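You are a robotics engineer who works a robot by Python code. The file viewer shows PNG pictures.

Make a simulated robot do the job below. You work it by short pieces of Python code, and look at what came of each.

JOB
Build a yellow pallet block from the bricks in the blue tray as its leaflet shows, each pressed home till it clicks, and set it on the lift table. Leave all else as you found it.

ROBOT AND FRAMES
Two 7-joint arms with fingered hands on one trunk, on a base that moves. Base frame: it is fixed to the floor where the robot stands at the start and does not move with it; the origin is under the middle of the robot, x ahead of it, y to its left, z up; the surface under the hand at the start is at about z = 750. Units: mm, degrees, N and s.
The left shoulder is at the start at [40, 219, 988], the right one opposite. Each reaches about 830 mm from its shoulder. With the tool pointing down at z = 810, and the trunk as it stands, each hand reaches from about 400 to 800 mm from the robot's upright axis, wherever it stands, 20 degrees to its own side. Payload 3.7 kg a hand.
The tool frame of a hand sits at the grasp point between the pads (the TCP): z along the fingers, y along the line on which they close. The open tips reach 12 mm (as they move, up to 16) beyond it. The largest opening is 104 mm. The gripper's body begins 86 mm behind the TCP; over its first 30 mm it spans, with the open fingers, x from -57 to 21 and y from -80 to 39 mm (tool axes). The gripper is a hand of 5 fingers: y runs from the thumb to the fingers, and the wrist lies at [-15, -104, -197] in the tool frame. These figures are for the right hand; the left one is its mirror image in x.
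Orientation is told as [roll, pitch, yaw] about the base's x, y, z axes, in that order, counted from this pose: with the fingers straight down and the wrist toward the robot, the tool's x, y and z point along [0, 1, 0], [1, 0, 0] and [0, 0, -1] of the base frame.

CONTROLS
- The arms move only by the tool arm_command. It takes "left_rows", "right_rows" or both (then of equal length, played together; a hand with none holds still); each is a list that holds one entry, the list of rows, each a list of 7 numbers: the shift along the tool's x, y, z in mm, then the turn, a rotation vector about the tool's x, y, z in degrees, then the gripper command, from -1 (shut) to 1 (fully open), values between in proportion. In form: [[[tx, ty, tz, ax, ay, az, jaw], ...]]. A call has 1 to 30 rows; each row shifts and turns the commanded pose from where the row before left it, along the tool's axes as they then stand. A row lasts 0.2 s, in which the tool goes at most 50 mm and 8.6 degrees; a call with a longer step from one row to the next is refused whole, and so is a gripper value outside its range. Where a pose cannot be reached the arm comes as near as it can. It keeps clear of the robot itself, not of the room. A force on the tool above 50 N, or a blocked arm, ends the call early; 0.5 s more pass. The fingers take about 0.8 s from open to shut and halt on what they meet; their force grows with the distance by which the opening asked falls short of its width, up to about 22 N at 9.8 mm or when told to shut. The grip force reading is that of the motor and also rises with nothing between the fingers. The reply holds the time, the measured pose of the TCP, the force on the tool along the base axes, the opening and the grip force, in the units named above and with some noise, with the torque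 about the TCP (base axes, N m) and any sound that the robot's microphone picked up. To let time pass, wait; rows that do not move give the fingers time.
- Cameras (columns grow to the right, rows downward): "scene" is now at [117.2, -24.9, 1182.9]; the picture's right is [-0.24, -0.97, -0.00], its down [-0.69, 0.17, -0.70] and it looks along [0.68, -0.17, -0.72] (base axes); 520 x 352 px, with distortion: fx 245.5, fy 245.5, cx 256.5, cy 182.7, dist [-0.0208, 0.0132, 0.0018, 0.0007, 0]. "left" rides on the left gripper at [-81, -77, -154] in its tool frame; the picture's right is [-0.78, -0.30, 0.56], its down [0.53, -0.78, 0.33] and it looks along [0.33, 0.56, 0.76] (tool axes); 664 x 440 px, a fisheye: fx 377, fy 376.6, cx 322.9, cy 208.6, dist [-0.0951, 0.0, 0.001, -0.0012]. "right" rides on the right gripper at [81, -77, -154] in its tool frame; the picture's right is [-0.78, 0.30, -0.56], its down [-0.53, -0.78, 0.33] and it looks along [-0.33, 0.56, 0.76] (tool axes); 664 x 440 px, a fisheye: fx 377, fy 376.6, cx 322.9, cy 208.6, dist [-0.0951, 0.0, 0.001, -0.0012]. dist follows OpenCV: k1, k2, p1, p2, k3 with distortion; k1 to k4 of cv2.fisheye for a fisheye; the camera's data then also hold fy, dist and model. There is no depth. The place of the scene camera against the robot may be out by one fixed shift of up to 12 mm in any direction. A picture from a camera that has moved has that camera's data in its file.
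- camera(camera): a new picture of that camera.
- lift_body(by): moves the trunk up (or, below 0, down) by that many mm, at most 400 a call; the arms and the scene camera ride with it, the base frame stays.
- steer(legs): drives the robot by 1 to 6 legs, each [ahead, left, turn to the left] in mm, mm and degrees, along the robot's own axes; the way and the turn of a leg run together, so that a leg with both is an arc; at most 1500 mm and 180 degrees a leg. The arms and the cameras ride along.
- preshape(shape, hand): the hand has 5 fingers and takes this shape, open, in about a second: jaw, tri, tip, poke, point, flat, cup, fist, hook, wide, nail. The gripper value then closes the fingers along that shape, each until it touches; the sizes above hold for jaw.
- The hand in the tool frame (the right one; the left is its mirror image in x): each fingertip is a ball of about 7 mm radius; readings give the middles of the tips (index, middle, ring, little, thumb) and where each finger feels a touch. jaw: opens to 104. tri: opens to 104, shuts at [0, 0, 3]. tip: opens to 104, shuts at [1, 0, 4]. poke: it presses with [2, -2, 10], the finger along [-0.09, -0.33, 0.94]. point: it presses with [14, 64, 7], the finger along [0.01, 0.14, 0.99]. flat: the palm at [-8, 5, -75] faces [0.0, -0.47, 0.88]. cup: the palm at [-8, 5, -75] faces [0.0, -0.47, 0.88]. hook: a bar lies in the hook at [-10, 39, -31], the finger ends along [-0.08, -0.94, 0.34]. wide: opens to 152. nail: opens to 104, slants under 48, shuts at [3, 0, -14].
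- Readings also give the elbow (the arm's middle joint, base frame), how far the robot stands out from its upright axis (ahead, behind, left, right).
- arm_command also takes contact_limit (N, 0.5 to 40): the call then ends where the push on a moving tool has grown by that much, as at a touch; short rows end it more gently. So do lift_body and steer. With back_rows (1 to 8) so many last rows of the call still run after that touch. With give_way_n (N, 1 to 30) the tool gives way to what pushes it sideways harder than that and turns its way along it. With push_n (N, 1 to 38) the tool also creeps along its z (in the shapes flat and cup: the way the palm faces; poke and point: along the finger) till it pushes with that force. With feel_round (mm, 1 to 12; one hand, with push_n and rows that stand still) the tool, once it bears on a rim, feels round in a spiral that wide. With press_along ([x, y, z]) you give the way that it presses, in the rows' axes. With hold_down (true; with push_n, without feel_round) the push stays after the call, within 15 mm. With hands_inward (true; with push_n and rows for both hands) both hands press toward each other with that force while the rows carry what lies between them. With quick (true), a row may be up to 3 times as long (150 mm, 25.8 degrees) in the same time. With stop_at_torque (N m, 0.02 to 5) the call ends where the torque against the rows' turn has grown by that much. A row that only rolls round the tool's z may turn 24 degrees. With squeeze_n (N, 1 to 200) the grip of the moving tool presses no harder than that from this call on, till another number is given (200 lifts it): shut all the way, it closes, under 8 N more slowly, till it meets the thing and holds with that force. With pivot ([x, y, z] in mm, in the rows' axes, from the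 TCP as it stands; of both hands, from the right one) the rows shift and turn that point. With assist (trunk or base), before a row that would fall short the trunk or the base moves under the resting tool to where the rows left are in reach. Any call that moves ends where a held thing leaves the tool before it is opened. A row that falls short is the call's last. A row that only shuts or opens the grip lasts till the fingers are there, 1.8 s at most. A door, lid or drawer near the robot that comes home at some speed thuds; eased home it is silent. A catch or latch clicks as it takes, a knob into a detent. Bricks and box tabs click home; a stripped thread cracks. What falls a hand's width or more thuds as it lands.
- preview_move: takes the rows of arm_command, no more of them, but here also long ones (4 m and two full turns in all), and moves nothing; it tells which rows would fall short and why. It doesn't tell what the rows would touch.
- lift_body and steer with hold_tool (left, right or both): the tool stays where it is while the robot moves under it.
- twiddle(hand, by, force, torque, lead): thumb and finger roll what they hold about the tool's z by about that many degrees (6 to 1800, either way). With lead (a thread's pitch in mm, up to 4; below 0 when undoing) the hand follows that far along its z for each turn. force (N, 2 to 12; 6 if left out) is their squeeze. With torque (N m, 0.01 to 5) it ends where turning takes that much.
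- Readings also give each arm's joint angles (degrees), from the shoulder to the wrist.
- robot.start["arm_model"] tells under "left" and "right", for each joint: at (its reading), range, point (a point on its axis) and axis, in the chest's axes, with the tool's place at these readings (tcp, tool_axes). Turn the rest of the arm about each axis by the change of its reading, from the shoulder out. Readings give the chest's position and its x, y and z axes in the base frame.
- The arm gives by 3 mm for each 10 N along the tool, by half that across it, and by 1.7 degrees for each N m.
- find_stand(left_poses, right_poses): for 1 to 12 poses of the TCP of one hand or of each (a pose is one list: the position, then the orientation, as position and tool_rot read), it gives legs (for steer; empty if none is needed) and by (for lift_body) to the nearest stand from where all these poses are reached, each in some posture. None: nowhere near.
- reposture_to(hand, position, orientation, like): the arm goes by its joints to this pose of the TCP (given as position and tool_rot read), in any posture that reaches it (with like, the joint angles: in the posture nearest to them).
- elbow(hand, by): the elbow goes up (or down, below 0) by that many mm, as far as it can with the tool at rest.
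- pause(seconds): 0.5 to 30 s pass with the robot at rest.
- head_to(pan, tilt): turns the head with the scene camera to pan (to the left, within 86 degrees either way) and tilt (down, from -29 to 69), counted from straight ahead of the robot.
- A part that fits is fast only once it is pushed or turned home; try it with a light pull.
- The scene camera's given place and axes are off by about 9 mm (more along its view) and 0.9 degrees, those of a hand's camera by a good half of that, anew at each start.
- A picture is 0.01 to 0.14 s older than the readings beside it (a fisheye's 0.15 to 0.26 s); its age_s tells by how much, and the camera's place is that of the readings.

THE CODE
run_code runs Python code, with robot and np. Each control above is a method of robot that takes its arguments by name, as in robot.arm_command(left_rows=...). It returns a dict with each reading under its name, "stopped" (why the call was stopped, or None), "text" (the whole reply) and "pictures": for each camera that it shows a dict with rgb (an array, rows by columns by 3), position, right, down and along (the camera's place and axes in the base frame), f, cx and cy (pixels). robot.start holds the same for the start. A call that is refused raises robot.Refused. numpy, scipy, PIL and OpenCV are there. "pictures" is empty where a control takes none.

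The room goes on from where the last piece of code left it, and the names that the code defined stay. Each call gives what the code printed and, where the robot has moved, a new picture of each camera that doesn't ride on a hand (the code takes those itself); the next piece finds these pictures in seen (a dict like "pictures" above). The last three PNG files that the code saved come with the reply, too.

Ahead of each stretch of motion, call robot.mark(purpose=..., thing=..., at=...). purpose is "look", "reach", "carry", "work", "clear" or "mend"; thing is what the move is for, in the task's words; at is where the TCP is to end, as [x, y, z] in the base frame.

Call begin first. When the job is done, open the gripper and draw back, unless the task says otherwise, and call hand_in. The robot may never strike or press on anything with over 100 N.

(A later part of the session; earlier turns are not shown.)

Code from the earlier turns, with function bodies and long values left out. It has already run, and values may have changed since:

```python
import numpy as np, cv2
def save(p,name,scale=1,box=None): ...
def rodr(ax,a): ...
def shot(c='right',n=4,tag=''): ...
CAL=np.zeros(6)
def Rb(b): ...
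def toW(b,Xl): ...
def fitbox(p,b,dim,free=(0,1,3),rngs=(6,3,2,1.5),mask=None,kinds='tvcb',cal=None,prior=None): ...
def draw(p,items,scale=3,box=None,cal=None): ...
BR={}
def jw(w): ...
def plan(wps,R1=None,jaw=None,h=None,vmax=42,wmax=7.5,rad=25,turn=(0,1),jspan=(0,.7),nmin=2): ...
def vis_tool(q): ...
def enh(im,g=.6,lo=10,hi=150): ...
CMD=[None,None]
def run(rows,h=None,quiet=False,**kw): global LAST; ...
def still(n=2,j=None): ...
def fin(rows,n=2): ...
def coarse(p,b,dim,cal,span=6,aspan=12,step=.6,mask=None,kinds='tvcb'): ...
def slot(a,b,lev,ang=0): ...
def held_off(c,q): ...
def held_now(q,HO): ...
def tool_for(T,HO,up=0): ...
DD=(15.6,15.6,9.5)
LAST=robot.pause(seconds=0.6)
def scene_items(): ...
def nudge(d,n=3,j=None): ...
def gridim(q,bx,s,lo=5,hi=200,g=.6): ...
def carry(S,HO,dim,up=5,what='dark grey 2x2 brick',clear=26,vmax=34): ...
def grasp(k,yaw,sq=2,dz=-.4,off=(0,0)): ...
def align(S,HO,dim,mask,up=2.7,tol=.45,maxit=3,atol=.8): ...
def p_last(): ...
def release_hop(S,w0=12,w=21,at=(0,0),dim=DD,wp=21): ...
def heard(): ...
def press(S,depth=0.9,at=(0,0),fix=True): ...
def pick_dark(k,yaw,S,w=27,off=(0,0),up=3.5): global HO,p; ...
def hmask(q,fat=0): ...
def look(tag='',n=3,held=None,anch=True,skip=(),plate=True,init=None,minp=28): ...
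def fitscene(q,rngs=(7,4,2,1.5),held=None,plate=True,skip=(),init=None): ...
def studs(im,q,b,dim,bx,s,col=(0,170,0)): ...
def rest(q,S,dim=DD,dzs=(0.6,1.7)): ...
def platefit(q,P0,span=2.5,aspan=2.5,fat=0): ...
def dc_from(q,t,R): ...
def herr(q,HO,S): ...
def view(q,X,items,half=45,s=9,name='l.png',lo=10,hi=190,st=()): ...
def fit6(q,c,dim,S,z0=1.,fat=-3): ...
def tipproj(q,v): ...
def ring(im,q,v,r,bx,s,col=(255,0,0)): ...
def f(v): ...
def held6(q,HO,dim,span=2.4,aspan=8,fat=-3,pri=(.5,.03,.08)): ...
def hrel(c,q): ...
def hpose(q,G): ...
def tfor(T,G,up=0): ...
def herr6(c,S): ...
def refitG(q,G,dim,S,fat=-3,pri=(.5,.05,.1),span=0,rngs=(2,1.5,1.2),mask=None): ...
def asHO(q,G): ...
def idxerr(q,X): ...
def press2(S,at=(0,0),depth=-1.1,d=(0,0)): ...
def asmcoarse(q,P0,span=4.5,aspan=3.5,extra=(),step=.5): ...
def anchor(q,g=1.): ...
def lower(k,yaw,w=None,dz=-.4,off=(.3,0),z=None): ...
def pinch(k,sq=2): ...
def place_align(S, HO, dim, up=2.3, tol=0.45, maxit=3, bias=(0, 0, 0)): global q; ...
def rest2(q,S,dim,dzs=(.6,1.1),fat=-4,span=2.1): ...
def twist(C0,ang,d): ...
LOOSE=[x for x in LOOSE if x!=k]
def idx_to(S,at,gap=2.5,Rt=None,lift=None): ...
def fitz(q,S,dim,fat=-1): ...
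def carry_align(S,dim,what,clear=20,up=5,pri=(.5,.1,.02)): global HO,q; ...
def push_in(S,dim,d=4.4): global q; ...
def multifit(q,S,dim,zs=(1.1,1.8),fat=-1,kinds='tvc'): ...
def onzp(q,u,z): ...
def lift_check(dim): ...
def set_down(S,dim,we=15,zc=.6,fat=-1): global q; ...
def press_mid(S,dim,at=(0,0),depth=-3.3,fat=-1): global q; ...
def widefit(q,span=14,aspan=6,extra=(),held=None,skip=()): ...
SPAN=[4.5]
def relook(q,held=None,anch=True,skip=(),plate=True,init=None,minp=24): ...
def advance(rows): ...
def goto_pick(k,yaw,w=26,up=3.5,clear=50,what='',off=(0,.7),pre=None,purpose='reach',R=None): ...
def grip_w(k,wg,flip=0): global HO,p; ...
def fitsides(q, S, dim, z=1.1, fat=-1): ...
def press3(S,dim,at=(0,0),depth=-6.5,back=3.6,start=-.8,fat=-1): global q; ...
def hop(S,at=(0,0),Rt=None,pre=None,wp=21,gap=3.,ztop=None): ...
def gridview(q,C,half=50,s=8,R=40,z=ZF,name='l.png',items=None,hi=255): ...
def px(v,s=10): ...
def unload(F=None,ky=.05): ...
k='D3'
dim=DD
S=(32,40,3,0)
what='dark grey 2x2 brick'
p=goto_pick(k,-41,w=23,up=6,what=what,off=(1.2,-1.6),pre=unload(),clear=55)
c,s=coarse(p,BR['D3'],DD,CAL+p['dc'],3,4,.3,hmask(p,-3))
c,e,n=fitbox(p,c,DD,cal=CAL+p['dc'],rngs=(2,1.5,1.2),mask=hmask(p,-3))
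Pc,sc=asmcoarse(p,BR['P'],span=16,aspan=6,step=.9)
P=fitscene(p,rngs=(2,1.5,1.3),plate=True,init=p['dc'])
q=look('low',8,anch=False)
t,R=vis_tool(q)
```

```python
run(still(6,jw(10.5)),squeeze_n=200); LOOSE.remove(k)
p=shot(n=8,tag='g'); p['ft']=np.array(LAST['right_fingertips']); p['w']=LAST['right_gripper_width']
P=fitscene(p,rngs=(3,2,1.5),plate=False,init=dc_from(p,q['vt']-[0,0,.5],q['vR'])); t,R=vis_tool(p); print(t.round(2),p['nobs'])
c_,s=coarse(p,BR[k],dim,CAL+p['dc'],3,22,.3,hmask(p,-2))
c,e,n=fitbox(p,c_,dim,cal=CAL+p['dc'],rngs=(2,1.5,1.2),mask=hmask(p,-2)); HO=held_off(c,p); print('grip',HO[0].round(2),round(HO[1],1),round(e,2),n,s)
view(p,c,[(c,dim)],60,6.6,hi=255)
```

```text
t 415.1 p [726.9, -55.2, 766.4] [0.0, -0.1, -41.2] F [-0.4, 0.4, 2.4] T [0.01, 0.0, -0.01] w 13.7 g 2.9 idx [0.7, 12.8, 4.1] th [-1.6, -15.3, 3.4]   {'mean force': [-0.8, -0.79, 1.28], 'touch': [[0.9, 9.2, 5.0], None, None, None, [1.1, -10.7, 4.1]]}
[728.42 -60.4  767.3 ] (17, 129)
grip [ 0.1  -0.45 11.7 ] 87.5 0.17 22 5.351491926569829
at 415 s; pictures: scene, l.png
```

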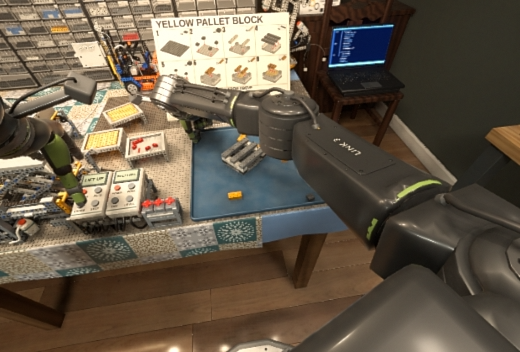

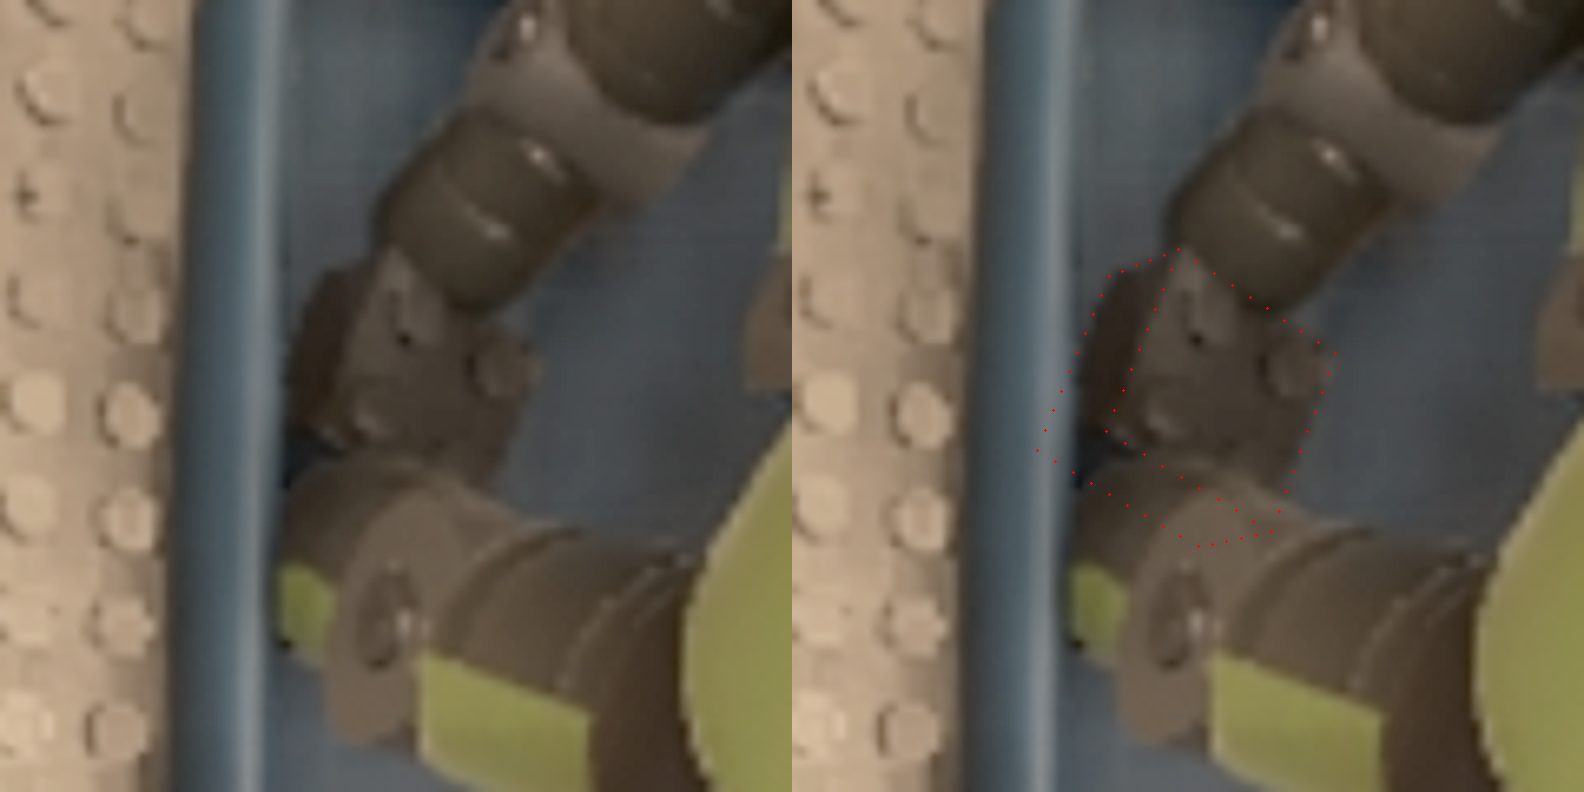

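```python
HO=(HO[0],HO[1]-90)
CMD[0]=CMD[0]+.6*np.array([*(t-CMD[0])[:2],0])
robot.mark(purpose='carry',thing=what,at=[round(x) for x in tool_for(slot(*S),HO,0)[0]])
x_=CMD[1][:,0]*[1,1,0]
run([nudge(np.array([0,0,2.5])-x_*1.5,0)[0],nudge(np.array([0,0,5])-x_*1.5,0)[0]]+still(1))
t_=LAST.get('right_touch')
if not LAST['stopped'] and t_ and t_[0] and t_[4]:
    SPAN[0]=12
    q=carry(S,HO,dim,up=7,what=what,clear=24)
    c,h=held6(q,HO,dim,span=2.4,aspan=10,fat=-3); print(herr6(c,S).round(2))
    view(q,c,[(c,dim)]+scene_items(),60,6.6,hi=255)
```

```text
t 416.3 p [724.5, -57.4, 773.0] [0.0, -0.1, -41.2] F [0.7, 0.0, 0.1] T [0.02, -0.02, -0.02] w 13.8 g 3.2 idx [0.7, 12.8, 4.1] th [-1.6, -15.3, 3.4]   {'touch': [[1.2, 8.0, 3.6], None, None, None, [-0.9, -6.8, 3.4]]}
t 420.6 p [588.8, -85.2, 805.0] [-0.1, -0.3, 21.3] F [0.0, -0.4, 0.0] T [0.02, 0.01, 0.03] w 11.5 g 2.4 idx [-0.2, 12.7, 3.8] th [-0.1, -14.1, 3.0]   {'mean force': [0.05, -0.15, -0.13], 'touch': [[0.7, 8.3, 3.9], None, None, None, [-0.9, -8.3, 3.0]]}
[wide d [-0.2 -0.2  0.3] score 7.5] hover vis [591.96 -90.01 805.7 ] [-0.41 -0.04 21.31] plate d [ 0.51  0.19 -0.2 ] n (56, 530) med 0.11   vis-cmd [-0.58  1.   -0.6 ] [-0.36 -0.19 -0.27]
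held [ 0.5  -0.74 11.72] -5.5 tilt [-1.9  2.4] e 0.14 n 26
[-0.72  1.52  6.37 -3.36 -1.91  2.4 ]
at 421 s; pictures: scene, l.png
```

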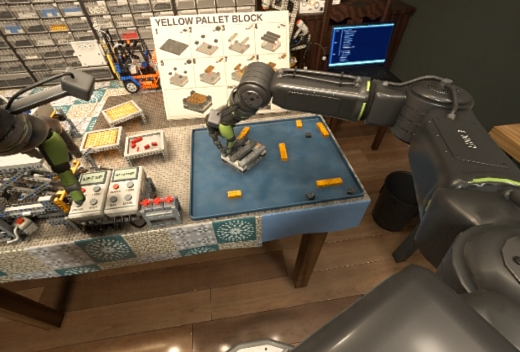

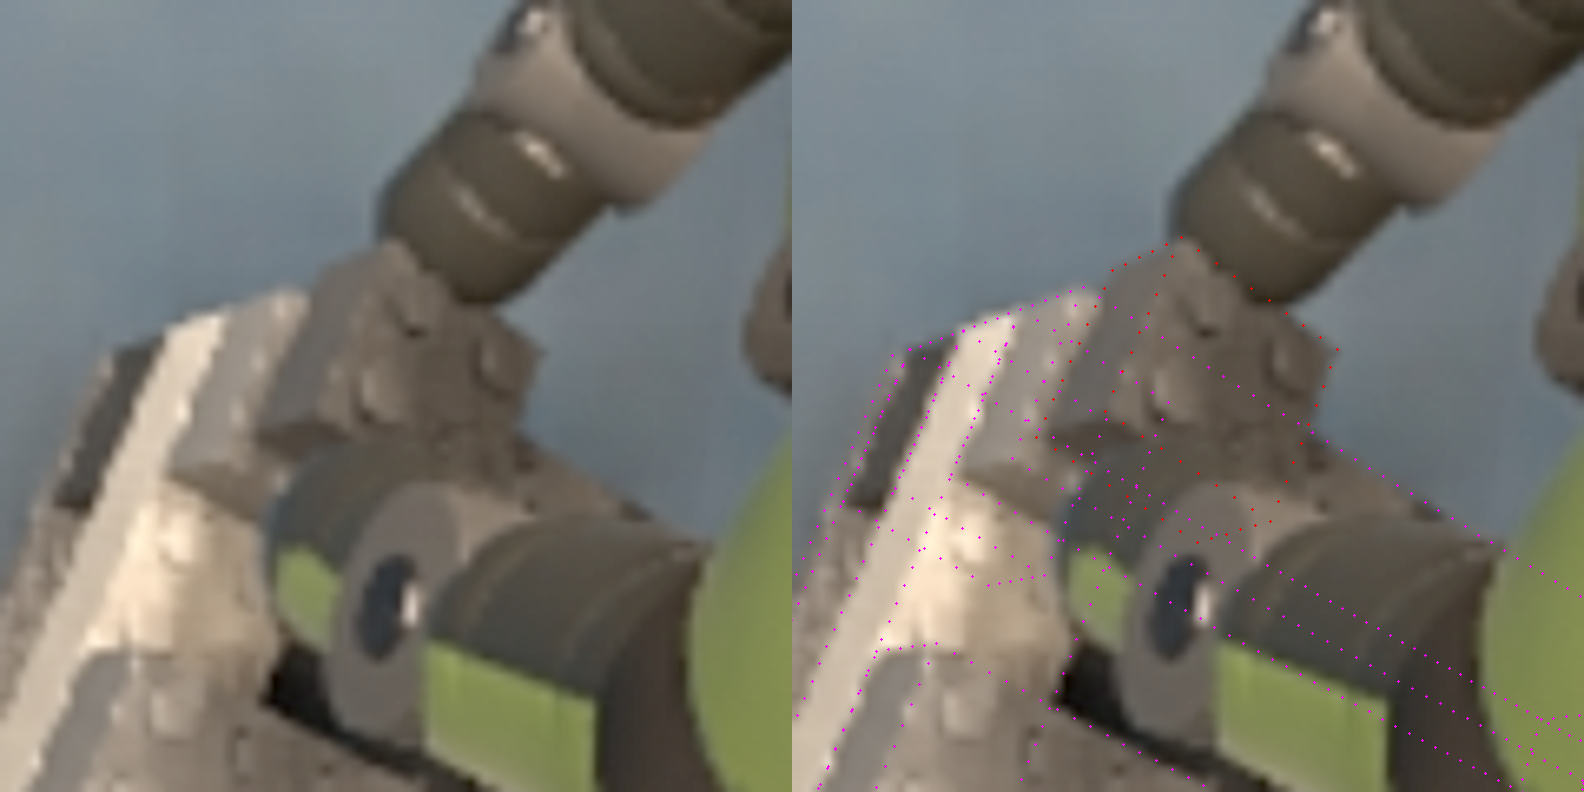

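```python
q=look('hover',20,(HO,dim),anch=False)
def cands(q,HO,dim,fat=-3,yaws=(-10,-5,0,5,10),pri=(.5,.03,.08),rolls=(0,)):
    hb=held_now(q,HO); mk=hmask(q,fat); out=[]
    for a in yaws:
        for dx in (-1,0,1):
            for dy in (-1,0,1):
              for ro in rolls:
                b0=np.r_[hb+[dx,dy,0,a],0,ro]
                c,e,n=fitbox(q,b0,dim,free=(0,1,2,3,4,5),cal=CAL+q['dc'],rngs=(1.8,1.3,1.1),mask=mk,prior=np.array([0,0,pri[0],0,pri[1],pri[2]]))
                out.append((n/(e+.12),c,e,n))
    out.sort(key=lambda x:-x[0]); return out
out=cands(q,HO,dim)
for o in out[:8]:
    h=held_off(o[1],q); print(round(o[0]),h[0].round(2),round(h[1],1),o[1][4:].round(1),round(o[2],2),o[3])
c=out[0][1]
view(q,c,[(c,dim)],30,13,lo=30,hi=200,st=[(c,dim)])
```

```text
hover vis [591.96 -90.01 805.7 ] [-0.41 -0.04 21.31] plate d [ 0.  0. -0.] n (56, 531) med 0.10 
112 [ 0.47 -0.72 11.75] -5.6 [-2.   2.5] 0.11 26
105 [ 0.47 -0.71 11.76] -5.7 [-1.9  2.4] 0.13 26
104 [ 0.49 -0.93 11.65] -8.0 [-2.5  7.7] 0.08 21
102 [ 0.47 -0.71 11.76] -5.7 [-2.   2.4] 0.13 26
102 [ 0.51 -0.69 11.73] -5.8 [-1.9  2.2] 0.13 26
101 [ 0.48 -0.71 11.76] -5.7 [-2.   2.4] 0.14 26
100 [ 0.53 -0.71 11.73] -5.9 [-1.9  2.2] 0.14 26
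99 [ 0.51 -0.69 11.74] -5.9 [-1.9  2.1] 0.14 26
at 421 s; pictures: l.png
```

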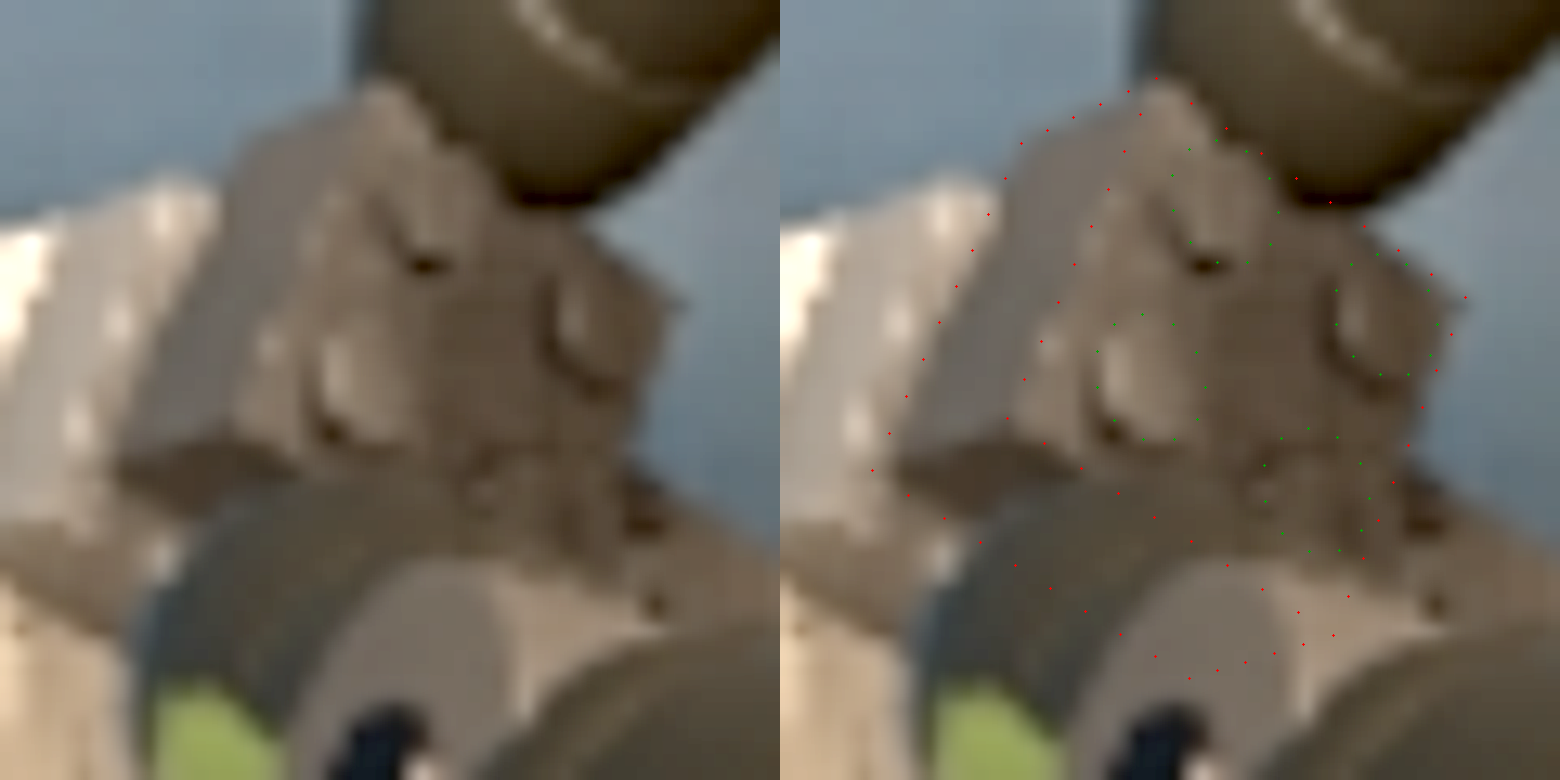

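```python
HO=(np.array([.35,-.72,11.75]),-4.8)
e=place_align(S,HO,dim,up=2.7,tol=.6,maxit=2)
c,h=held6(q,HO,dim,span=.6,aspan=2,fat=-3); print(herr6(c,S).round(2))
view(q,c,[(c,dim)]+scene_items(),40,10,lo=30,hi=230,st=[(c,dim)])
```

```text
al vis [592.62 -91.11 802.75] [-0.22 -0.16 23.94] plate d [-0.12 -0.24 -0.1 ] n (60, 499) med 0.11   vis-cmd [-0.49  0.    0.7 ] [-0.14 -0.24 -0.  ]
   err [-0.3   0.36  3.4   0.09] [-0.09, -0.17, -0.08] 
held [ 0.24 -0.92 11.54] -5.3 tilt [-2.   1.9] e 0.16 n 31
[-0.49  0.23  3.61 -0.43 -1.98  1.91]
at 422 s; pictures: scene, l.png
```

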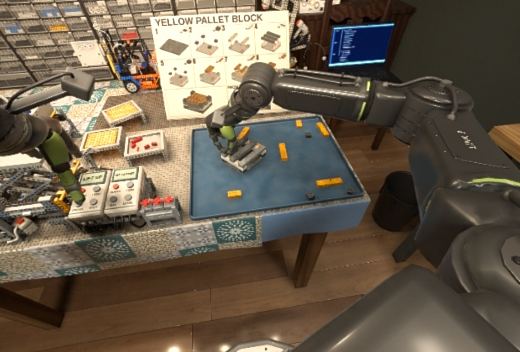

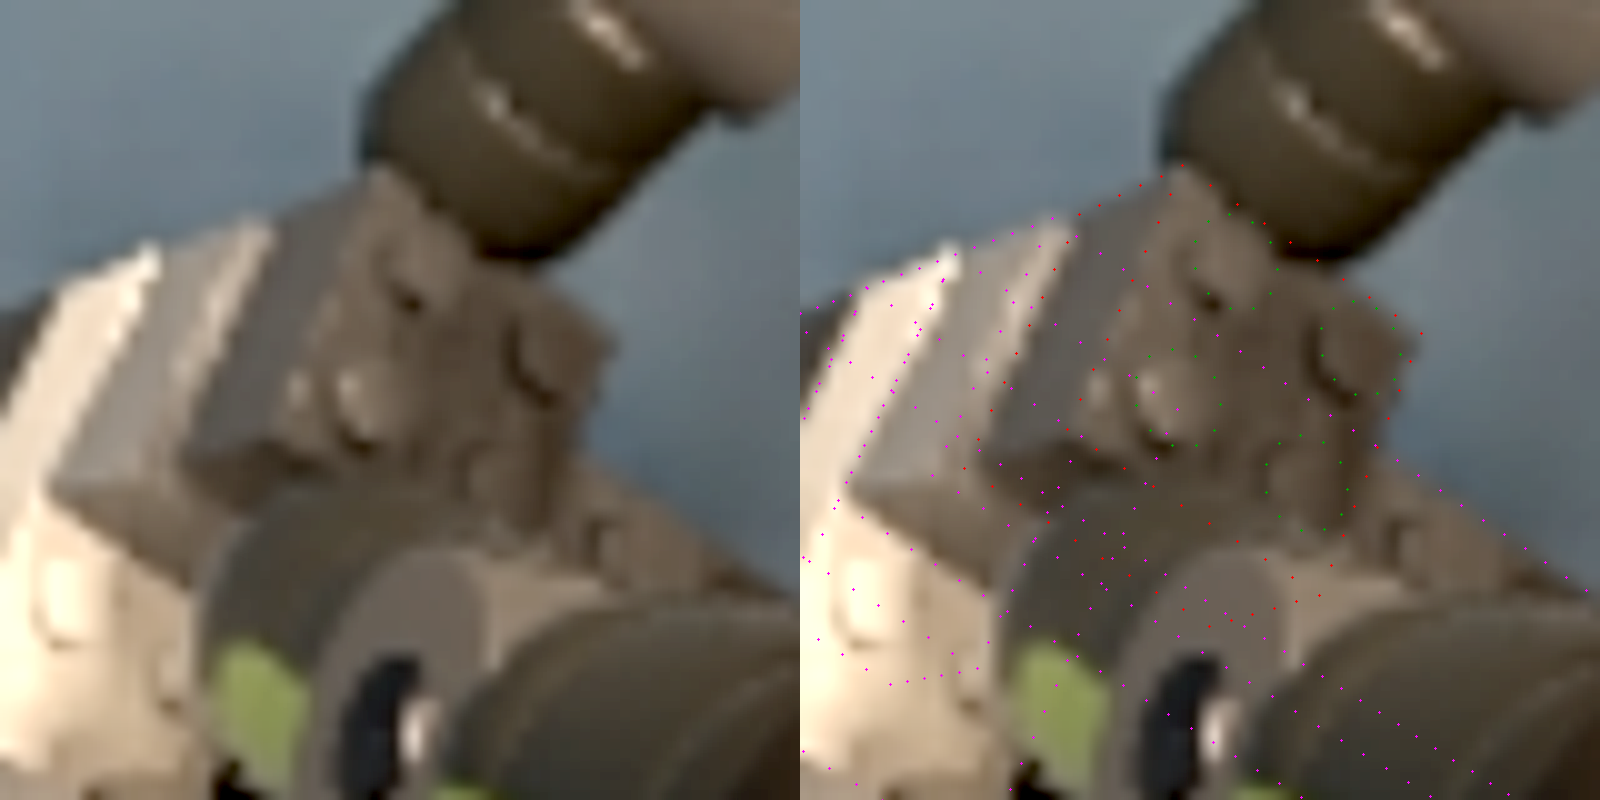

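```python
HO=((HO[0]+h[0])/2,(HO[1]+h[1])/2)
def touch_down(S,dim,zc=.4,fat=-3):
    global q
    e=herr(q,HO,S); Rp=Rb(BR['P']); t=q['vt']
    res=Rp.T@(CMD[0]-t)
    d=np.array([-e[0]-res[0],-e[1]-res[1],0])*.8; dz=zc-e[2]-res[2]
    run([nudge(Rp@d+[0,0,dz*.5],0)[0],nudge([0,0,dz*.5],0)[0]]+still(3),quiet=True)
    q=look('down',12,(HO,dim),anch=False); print('F',LAST['right_mean force'],'hand err',herr(q,HO,S).round(2),LAST['right_gripper_force'],LAST.get('right_touch'))
    c,h=held6(q,HO,dim,span=1.2,aspan=4,fat=fat); print('   brick',herr6(c,S).round(2))
    return c
c=touch_down(S,dim)
T=slot(*S)+[0,0,.8,0]; view(q,T,[(T,dim)],40,10,lo=30,hi=230,st=[(T,dim)])
```

```text
down vis [593.33 -91.32 800.98] [-0.23 -0.19 23.99] plate d [0.11 0.12 0.09] n (60, 495) med 0.10 
F [0.26, -0.11, 1.13] hand err [ 0.13 -0.26  1.73 -0.21] 3.9 [[0.5, 7.4, 3.3], None, None, None, [-1.6, -7.3, 3.3]]
held [-0.15 -0.54 11.38] -4.7 tilt [-1.5  0.5] e 0.19 n 28
   brick [ 0.44 -0.68  2.    0.14 -1.48  0.52]
at 423 s; pictures: scene, l.png
```

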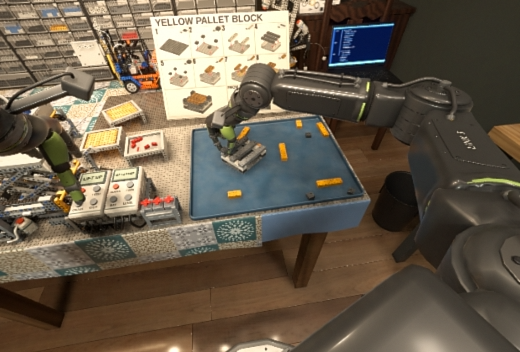

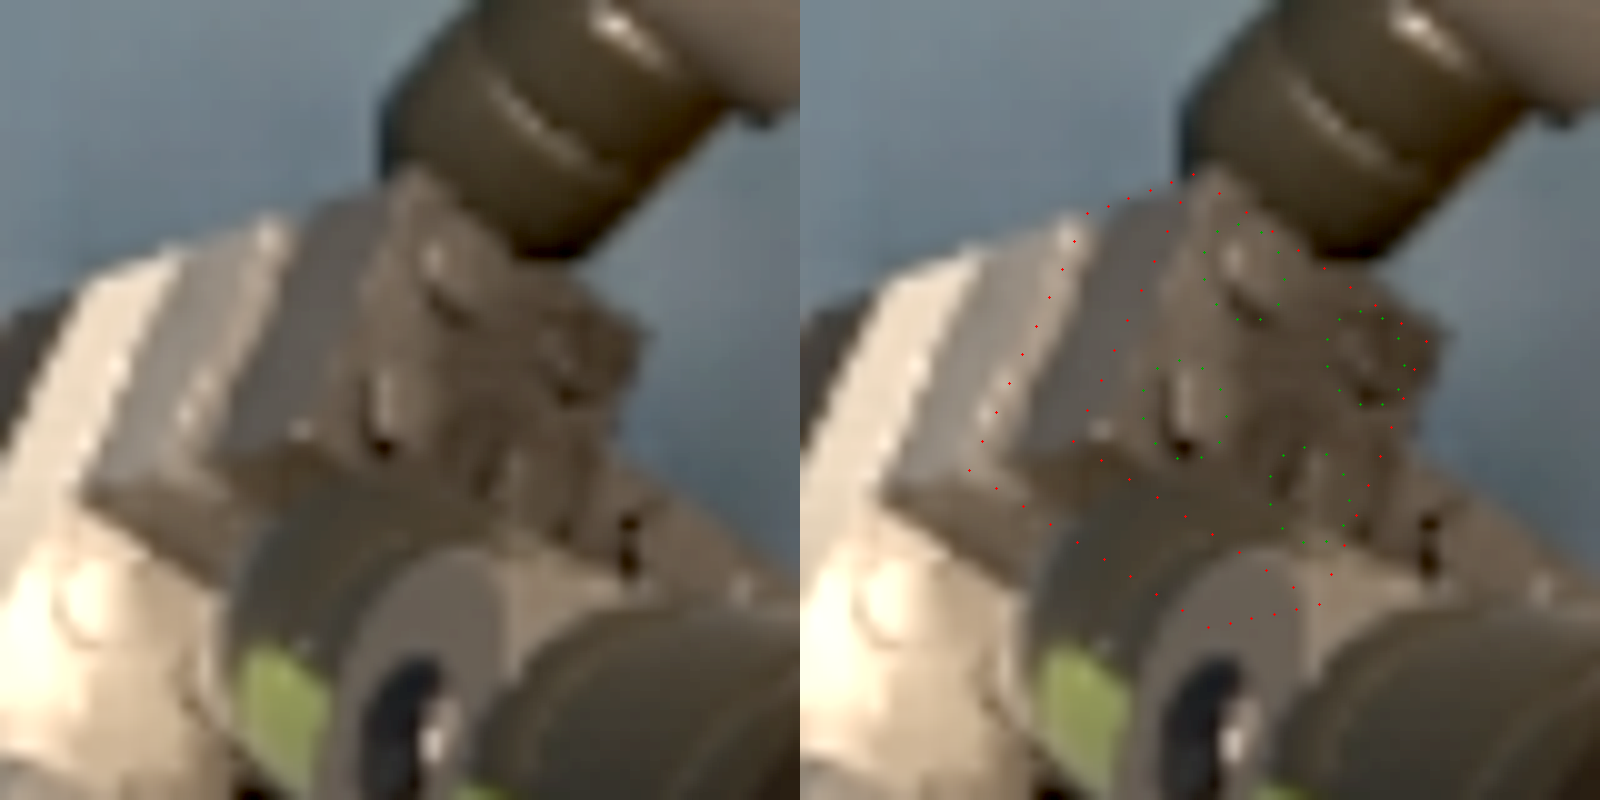

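```python
robot.mark(purpose='work',thing=what,at=[round(x) for x in CMD[0]])
def chk(S,dim,fat=-3,z=.8,half=40,s=10):
    global q
    q=look('chk',12,(HO,dim),anch=False); print('F',LAST['right_mean force'],'hand err',herr(q,HO,S).round(2),LAST['right_gripper_force'],LAST.get('right_touch'))
    c,h=held6(q,HO,dim,span=1.2,aspan=4,fat=fat); print('   brick',herr6(c,S).round(2))
    T=slot(*S)+[0,0,z,0]; view(q,T,[(T,dim)],half,s,lo=30,hi=230,st=[(T,dim)]); return c
run(nudge(Rb(BR['P'])@[-.3,.85,0],4),quiet=True)
c=chk(S,dim)
```

```text
chk vis [592.72 -91.48 800.7 ] [-0.2  -0.17 23.93] plate d [-0.08 -0.18 -0.1 ] n (60, 499) med 0.12 
F [-0.03, 0.26, 1.95] hand err [-0.44 -0.01  1.45 -0.18] 3.2 [[0.5, 8.1, 4.0], None, None, None, [-1.4, -7.4, 2.5]]
held [-0.51 -0.09 11.46] 0.2 tilt [-1.9  0.8] e 0.20 n 29
   brick [ 0.35 -0.75  1.64  5.07 -1.93  0.81]
at 424 s; pictures: scene, l.png
```

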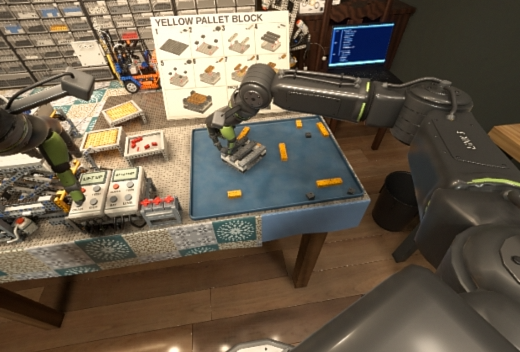

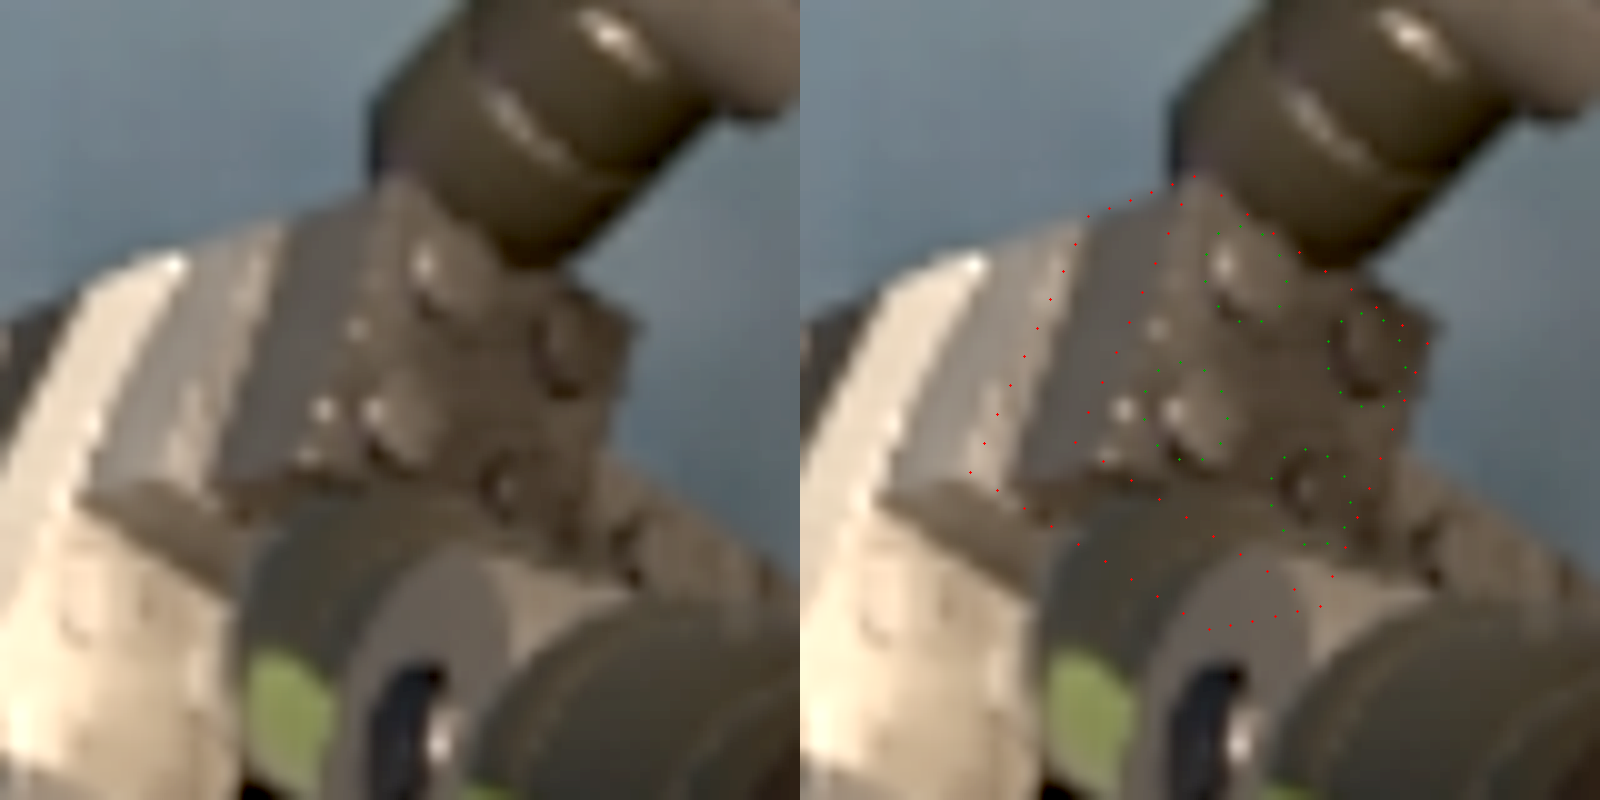

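```python
Rz=rodr((0,0,1),np.radians(-2.5)); C0=c[:3].copy(); tp=C0+Rz@(CMD[0]-C0)+[0,0,.3]
run(fin(plan([tp],Rz@CMD[1],jaw=jw(14.5),vmax=1.2,wmax=1.2,nmin=3,jspan=(0,.3),turn=(.3,1)),4),quiet=True)
c=chk(S,dim); print(LAST['right_fingertips'][0],LAST['right_fingertips'][4])
```

```text
chk vis [593.57 -90.39 800.23] [-0.11  0.22 21.76] plate d [0.29 0.82 0.08] n (55, 501) med 0.11 
F [-0.21, -0.27, 0.0] hand err [ 0.17  0.06  0.99 -2.42] 0.1 [[1.2, 8.1, 3.1], None, None, None, [-2.2, -8.5, 3.5]]
held [-0.24 -0.45 11.45] -3.6 tilt [-0.8  4.9] e 0.14 n 31
   brick [ 0.56 -0.45  1.19 -0.92 -0.85  4.91]
[-0.2, 13.6, 4.1] [-1.4, -15.4, 2.4]
at 426 s; pictures: scene, l.png
```

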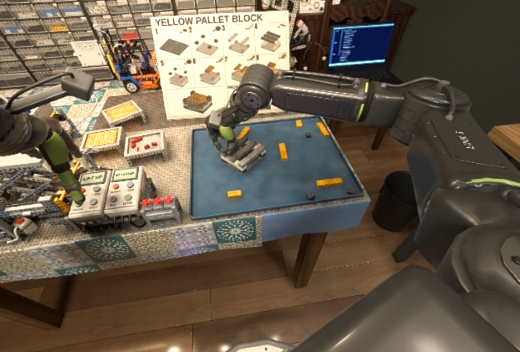

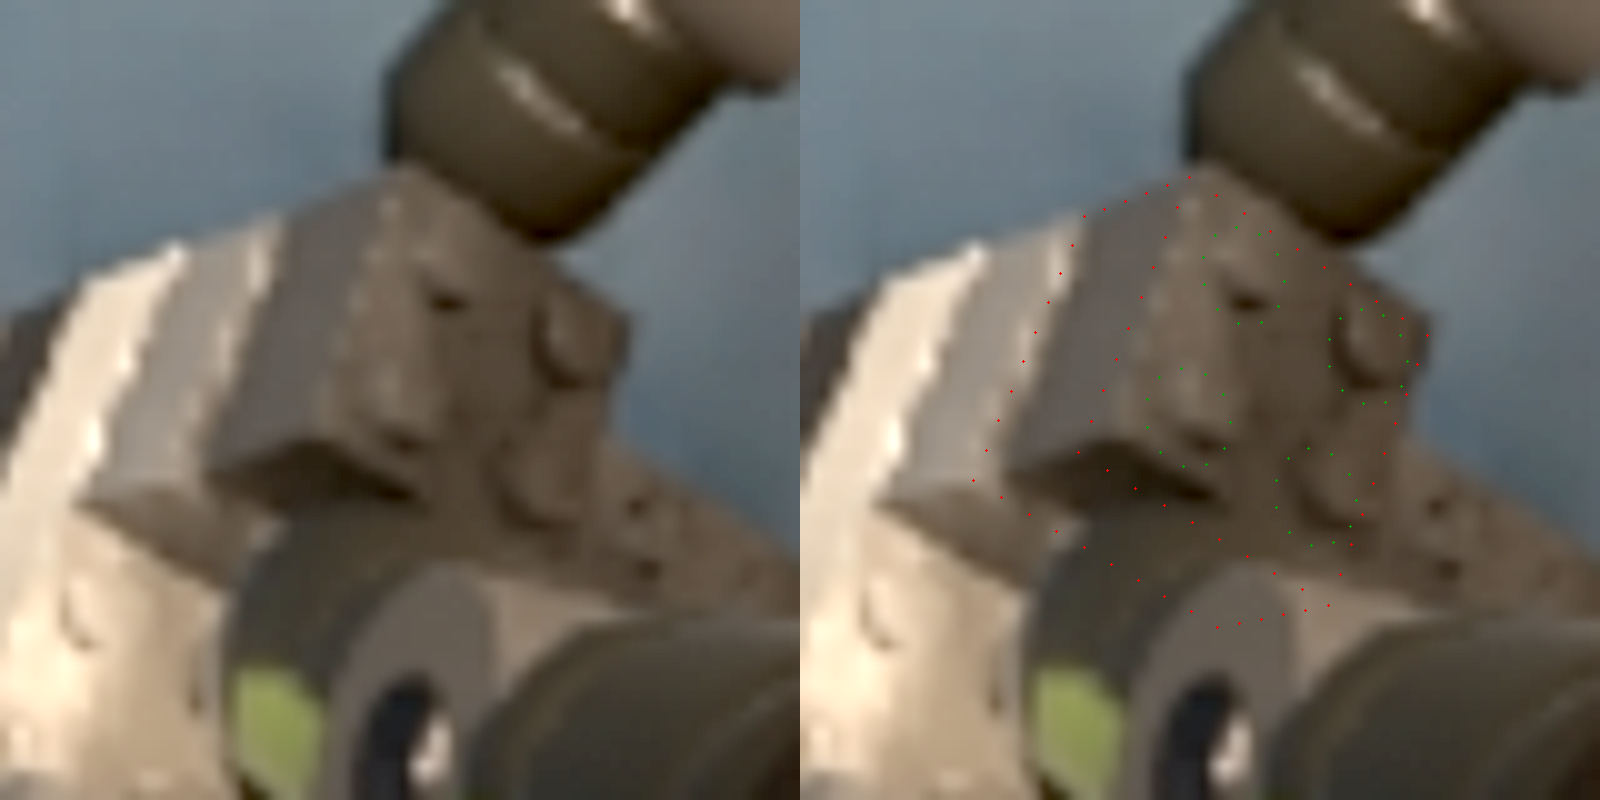

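```python
print(Rb(BR['P']).T@(CMD[0]-q['vt']))
run(nudge(Rb(BR['P'])@[-.7,.3,-.3],4),quiet=True)
c=chk(S,dim)
```

```text
[-1.01712252  0.21793889 -0.2840732 ]
chk vis [592.17 -90.34 799.79] [-0.06  0.1  21.69] plate d [-1.13 -0.39  0.57] n (55, 496) med 0.09 
F [0.13, -0.25, -0.04] hand err [ 0.48  0.26  0.55 -3.06] 1.5 [[0.5, 7.2, 3.4], None, None, None, [-1.4, -9.5, 2.7]]
held [-0.12 -0.93 10.74] -2.8 tilt [-3.2  4.2] e 0.20 n 32
   brick [ 0.38 -0.16  1.46 -0.77 -3.19  4.22]
at 429 s; pictures: scene, l.png
```

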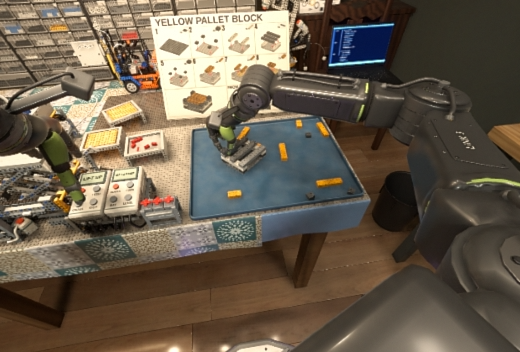

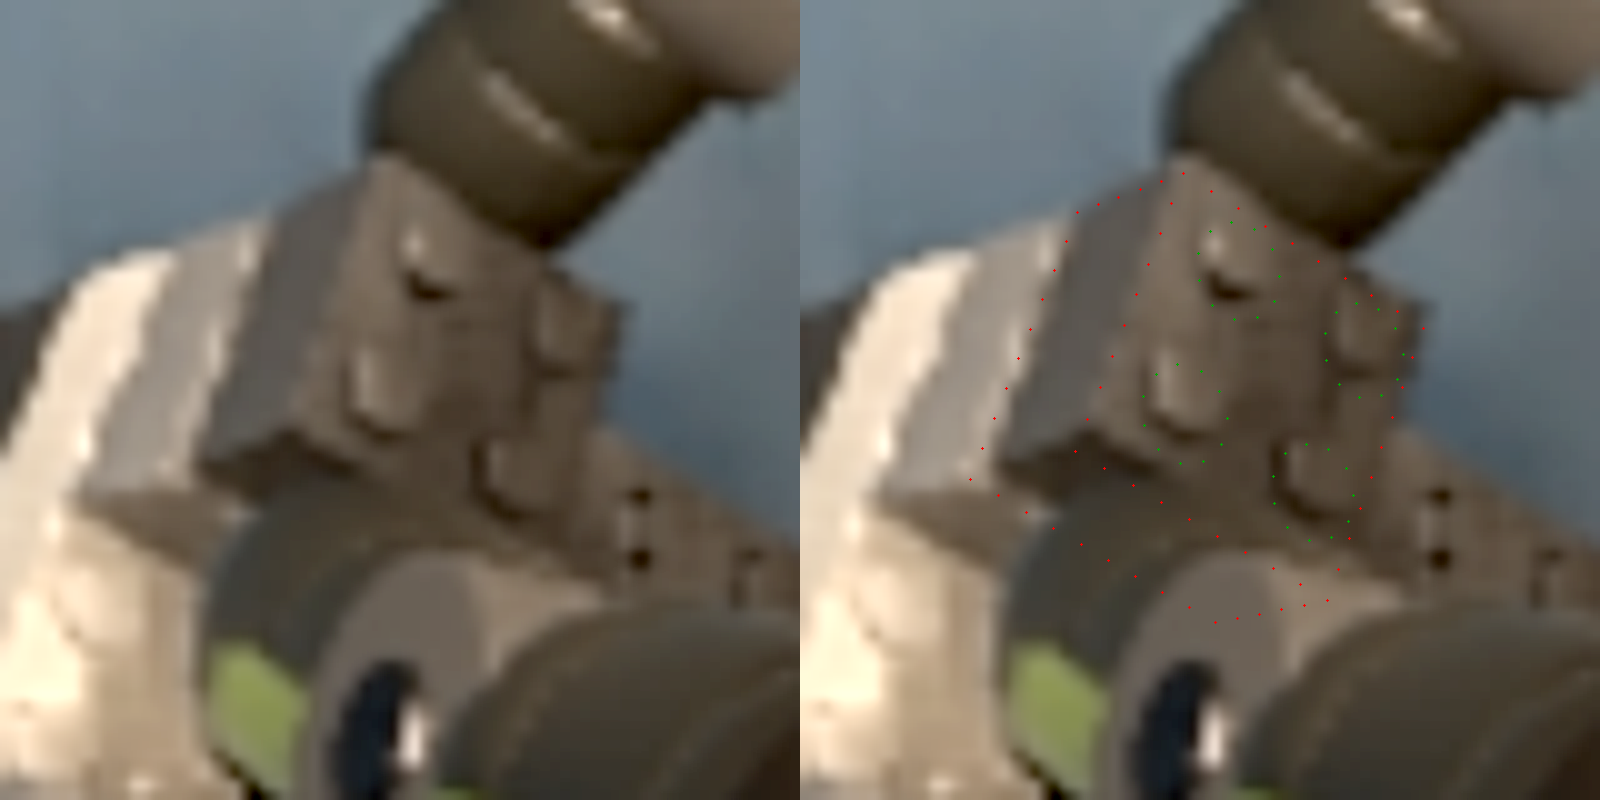

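```python
IDX=np.array([1.0,18.0,12.1])
robot.mark(purpose='work',thing=what,at=[round(x) for x in toW(slot(*S),np.array([0,0,9.6]))-CMD[1]@IDX])
q=hop(S,pre=[(0,17.6),(.3,21),(1,21)],wp=21)
print(q['ft'][[0,4]])
def rest6(q,S,dim,fat=-3,z=1.0,half=40,s=10):
    T=slot(*S); mk=hmask(q,fat); best=None
    for da in (-1,0,1):
        for db in (-1,0,1):
            b0=np.r_[T+np.r_[Rb(BR['P'])@[da,db,z],0],0,0]
            c,e,n=fitbox(q,b0,dim,free=(0,1,2,3,4,5),cal=CAL+q['dc'],rngs=(1.8,1.3,1.1),mask=mk,prior=np.array([0,0,.5,0,.06,.06])); sc=n/(e+.12)
            if best is None or sc>best[0]: best=(sc,c,e,n)
    print('  rest6',herr6(best[1],S).round(2),'e %.2f n %d'%best[2:])
    T=T+[0,0,z,0]; view(q,T,[(T,dim)],half,s,lo=30,hi=230,st=[(T,dim)]); return best[1]
c=rest6(q,S,dim); rest2(q,S,dim)
print(idxerr(q,toW(slot(*S),np.array([0,0,9.6]))).round(2))
```

```text
t 431.5 p [573.3, -93.4, 811.8] [0.2, 0.0, 21.7] F [0.0, 0.1, 0.0] T [0.0, 0.01, -0.03] w 20.0 g 0.0 idx [0.6, 17.2, 3.7] th [-0.3, -18.3, 3.4]   {'mean force': [-0.29, -0.08, 0.21]}
hop vis [575.63 -97.47 814.04] [-0.14  0.01 21.68] plate d [-0.08  0.01 -0.01] n (53, 563) med 0.10   vis-cmd [1.13 0.81 0.08] [-0.02  0.14  0.24]
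[[  0.6  17.2   3.7]
 [ -0.3 -18.3   3.4]]
  rest6 [ 0.41 -0.23  1.24  0.02 -1.8   0.99] e 0.11 n 35
  rest [ 0.83 -0.41  0.6   0.75] 0.16 35 7.2
  rest [ 0.54 -0.14  1.1   0.82] 0.14 35 7.2
[1.37 0.43 4.73]
at 432 s; pictures: scene, l.png
```

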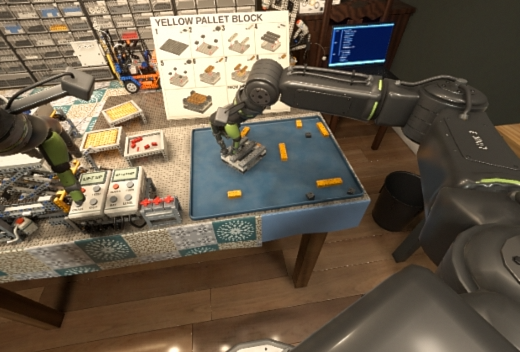

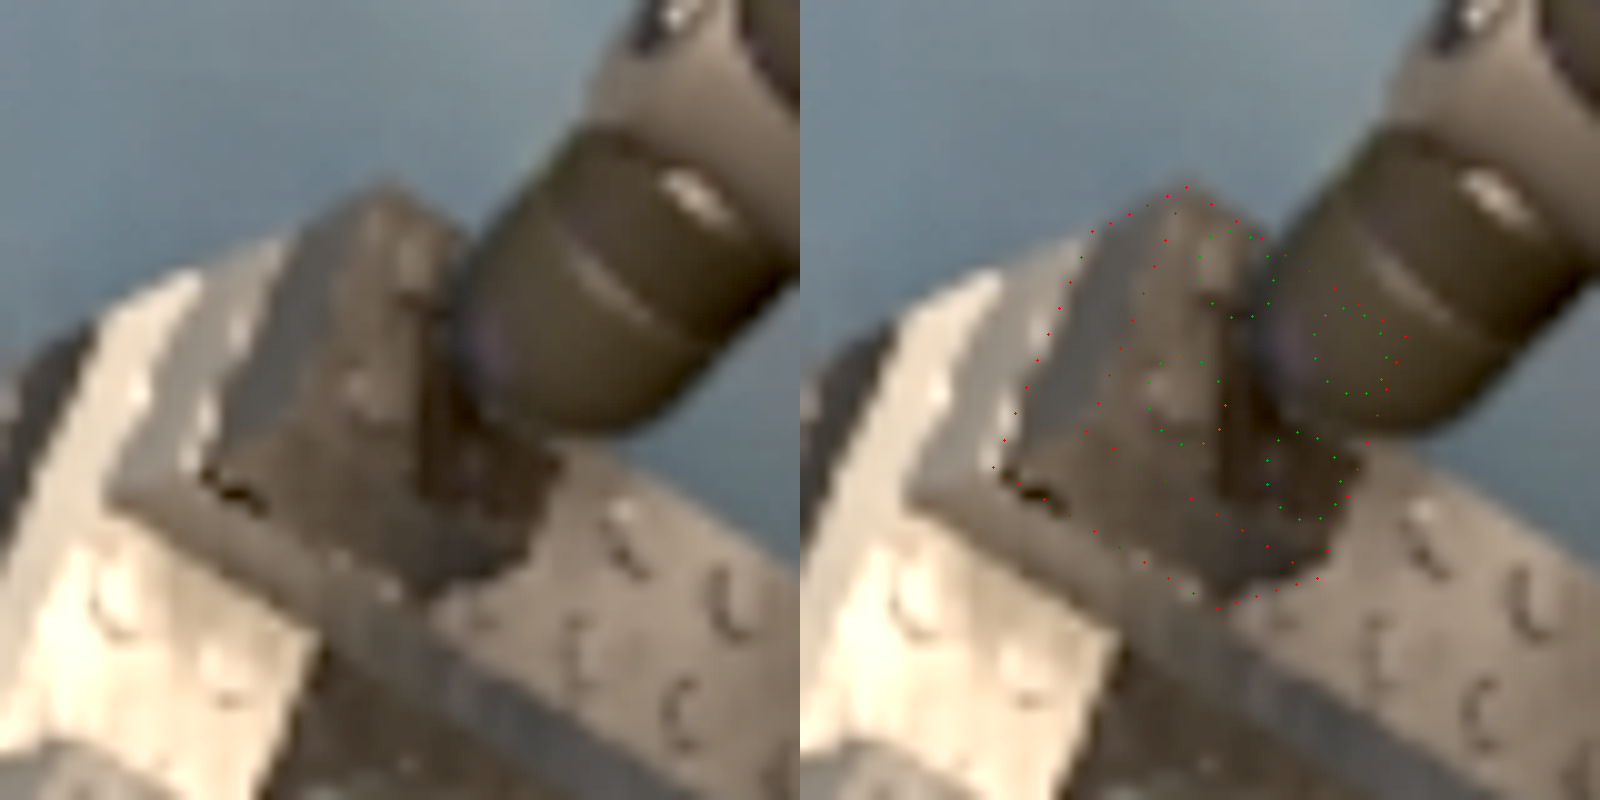

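```python
ok=press3(S,dim,depth=-1.3,back=1.5,start=-.2,fat=-3)
```

```text
t 434.0 p [574.0, -93.4, 807.3] [0.3, -1.6, 21.4] F [-1.4, -2.4, 18.8] T [0.16, -0.26, -0.02] w 21.1 g 0.0 idx [-0.6, 16.2, 3.6] th [-0.3, -18.3, 3.4]   {'mean force': [-1.12, -1.06, 18.15], 'touch': [[3.0, 17.2, 11.1], None, None, None, None]}
click False
pressed vis [575.34 -97.12 808.43] [ 0.03 -1.61 21.13] plate d [-0.03 -0.05 -0.02] n (56, 545) med 0.10 
  fitz z 0.67 tilt [-4.57  0.33] e 0.25 38
at 434 s; pictures: scene, l.png
```

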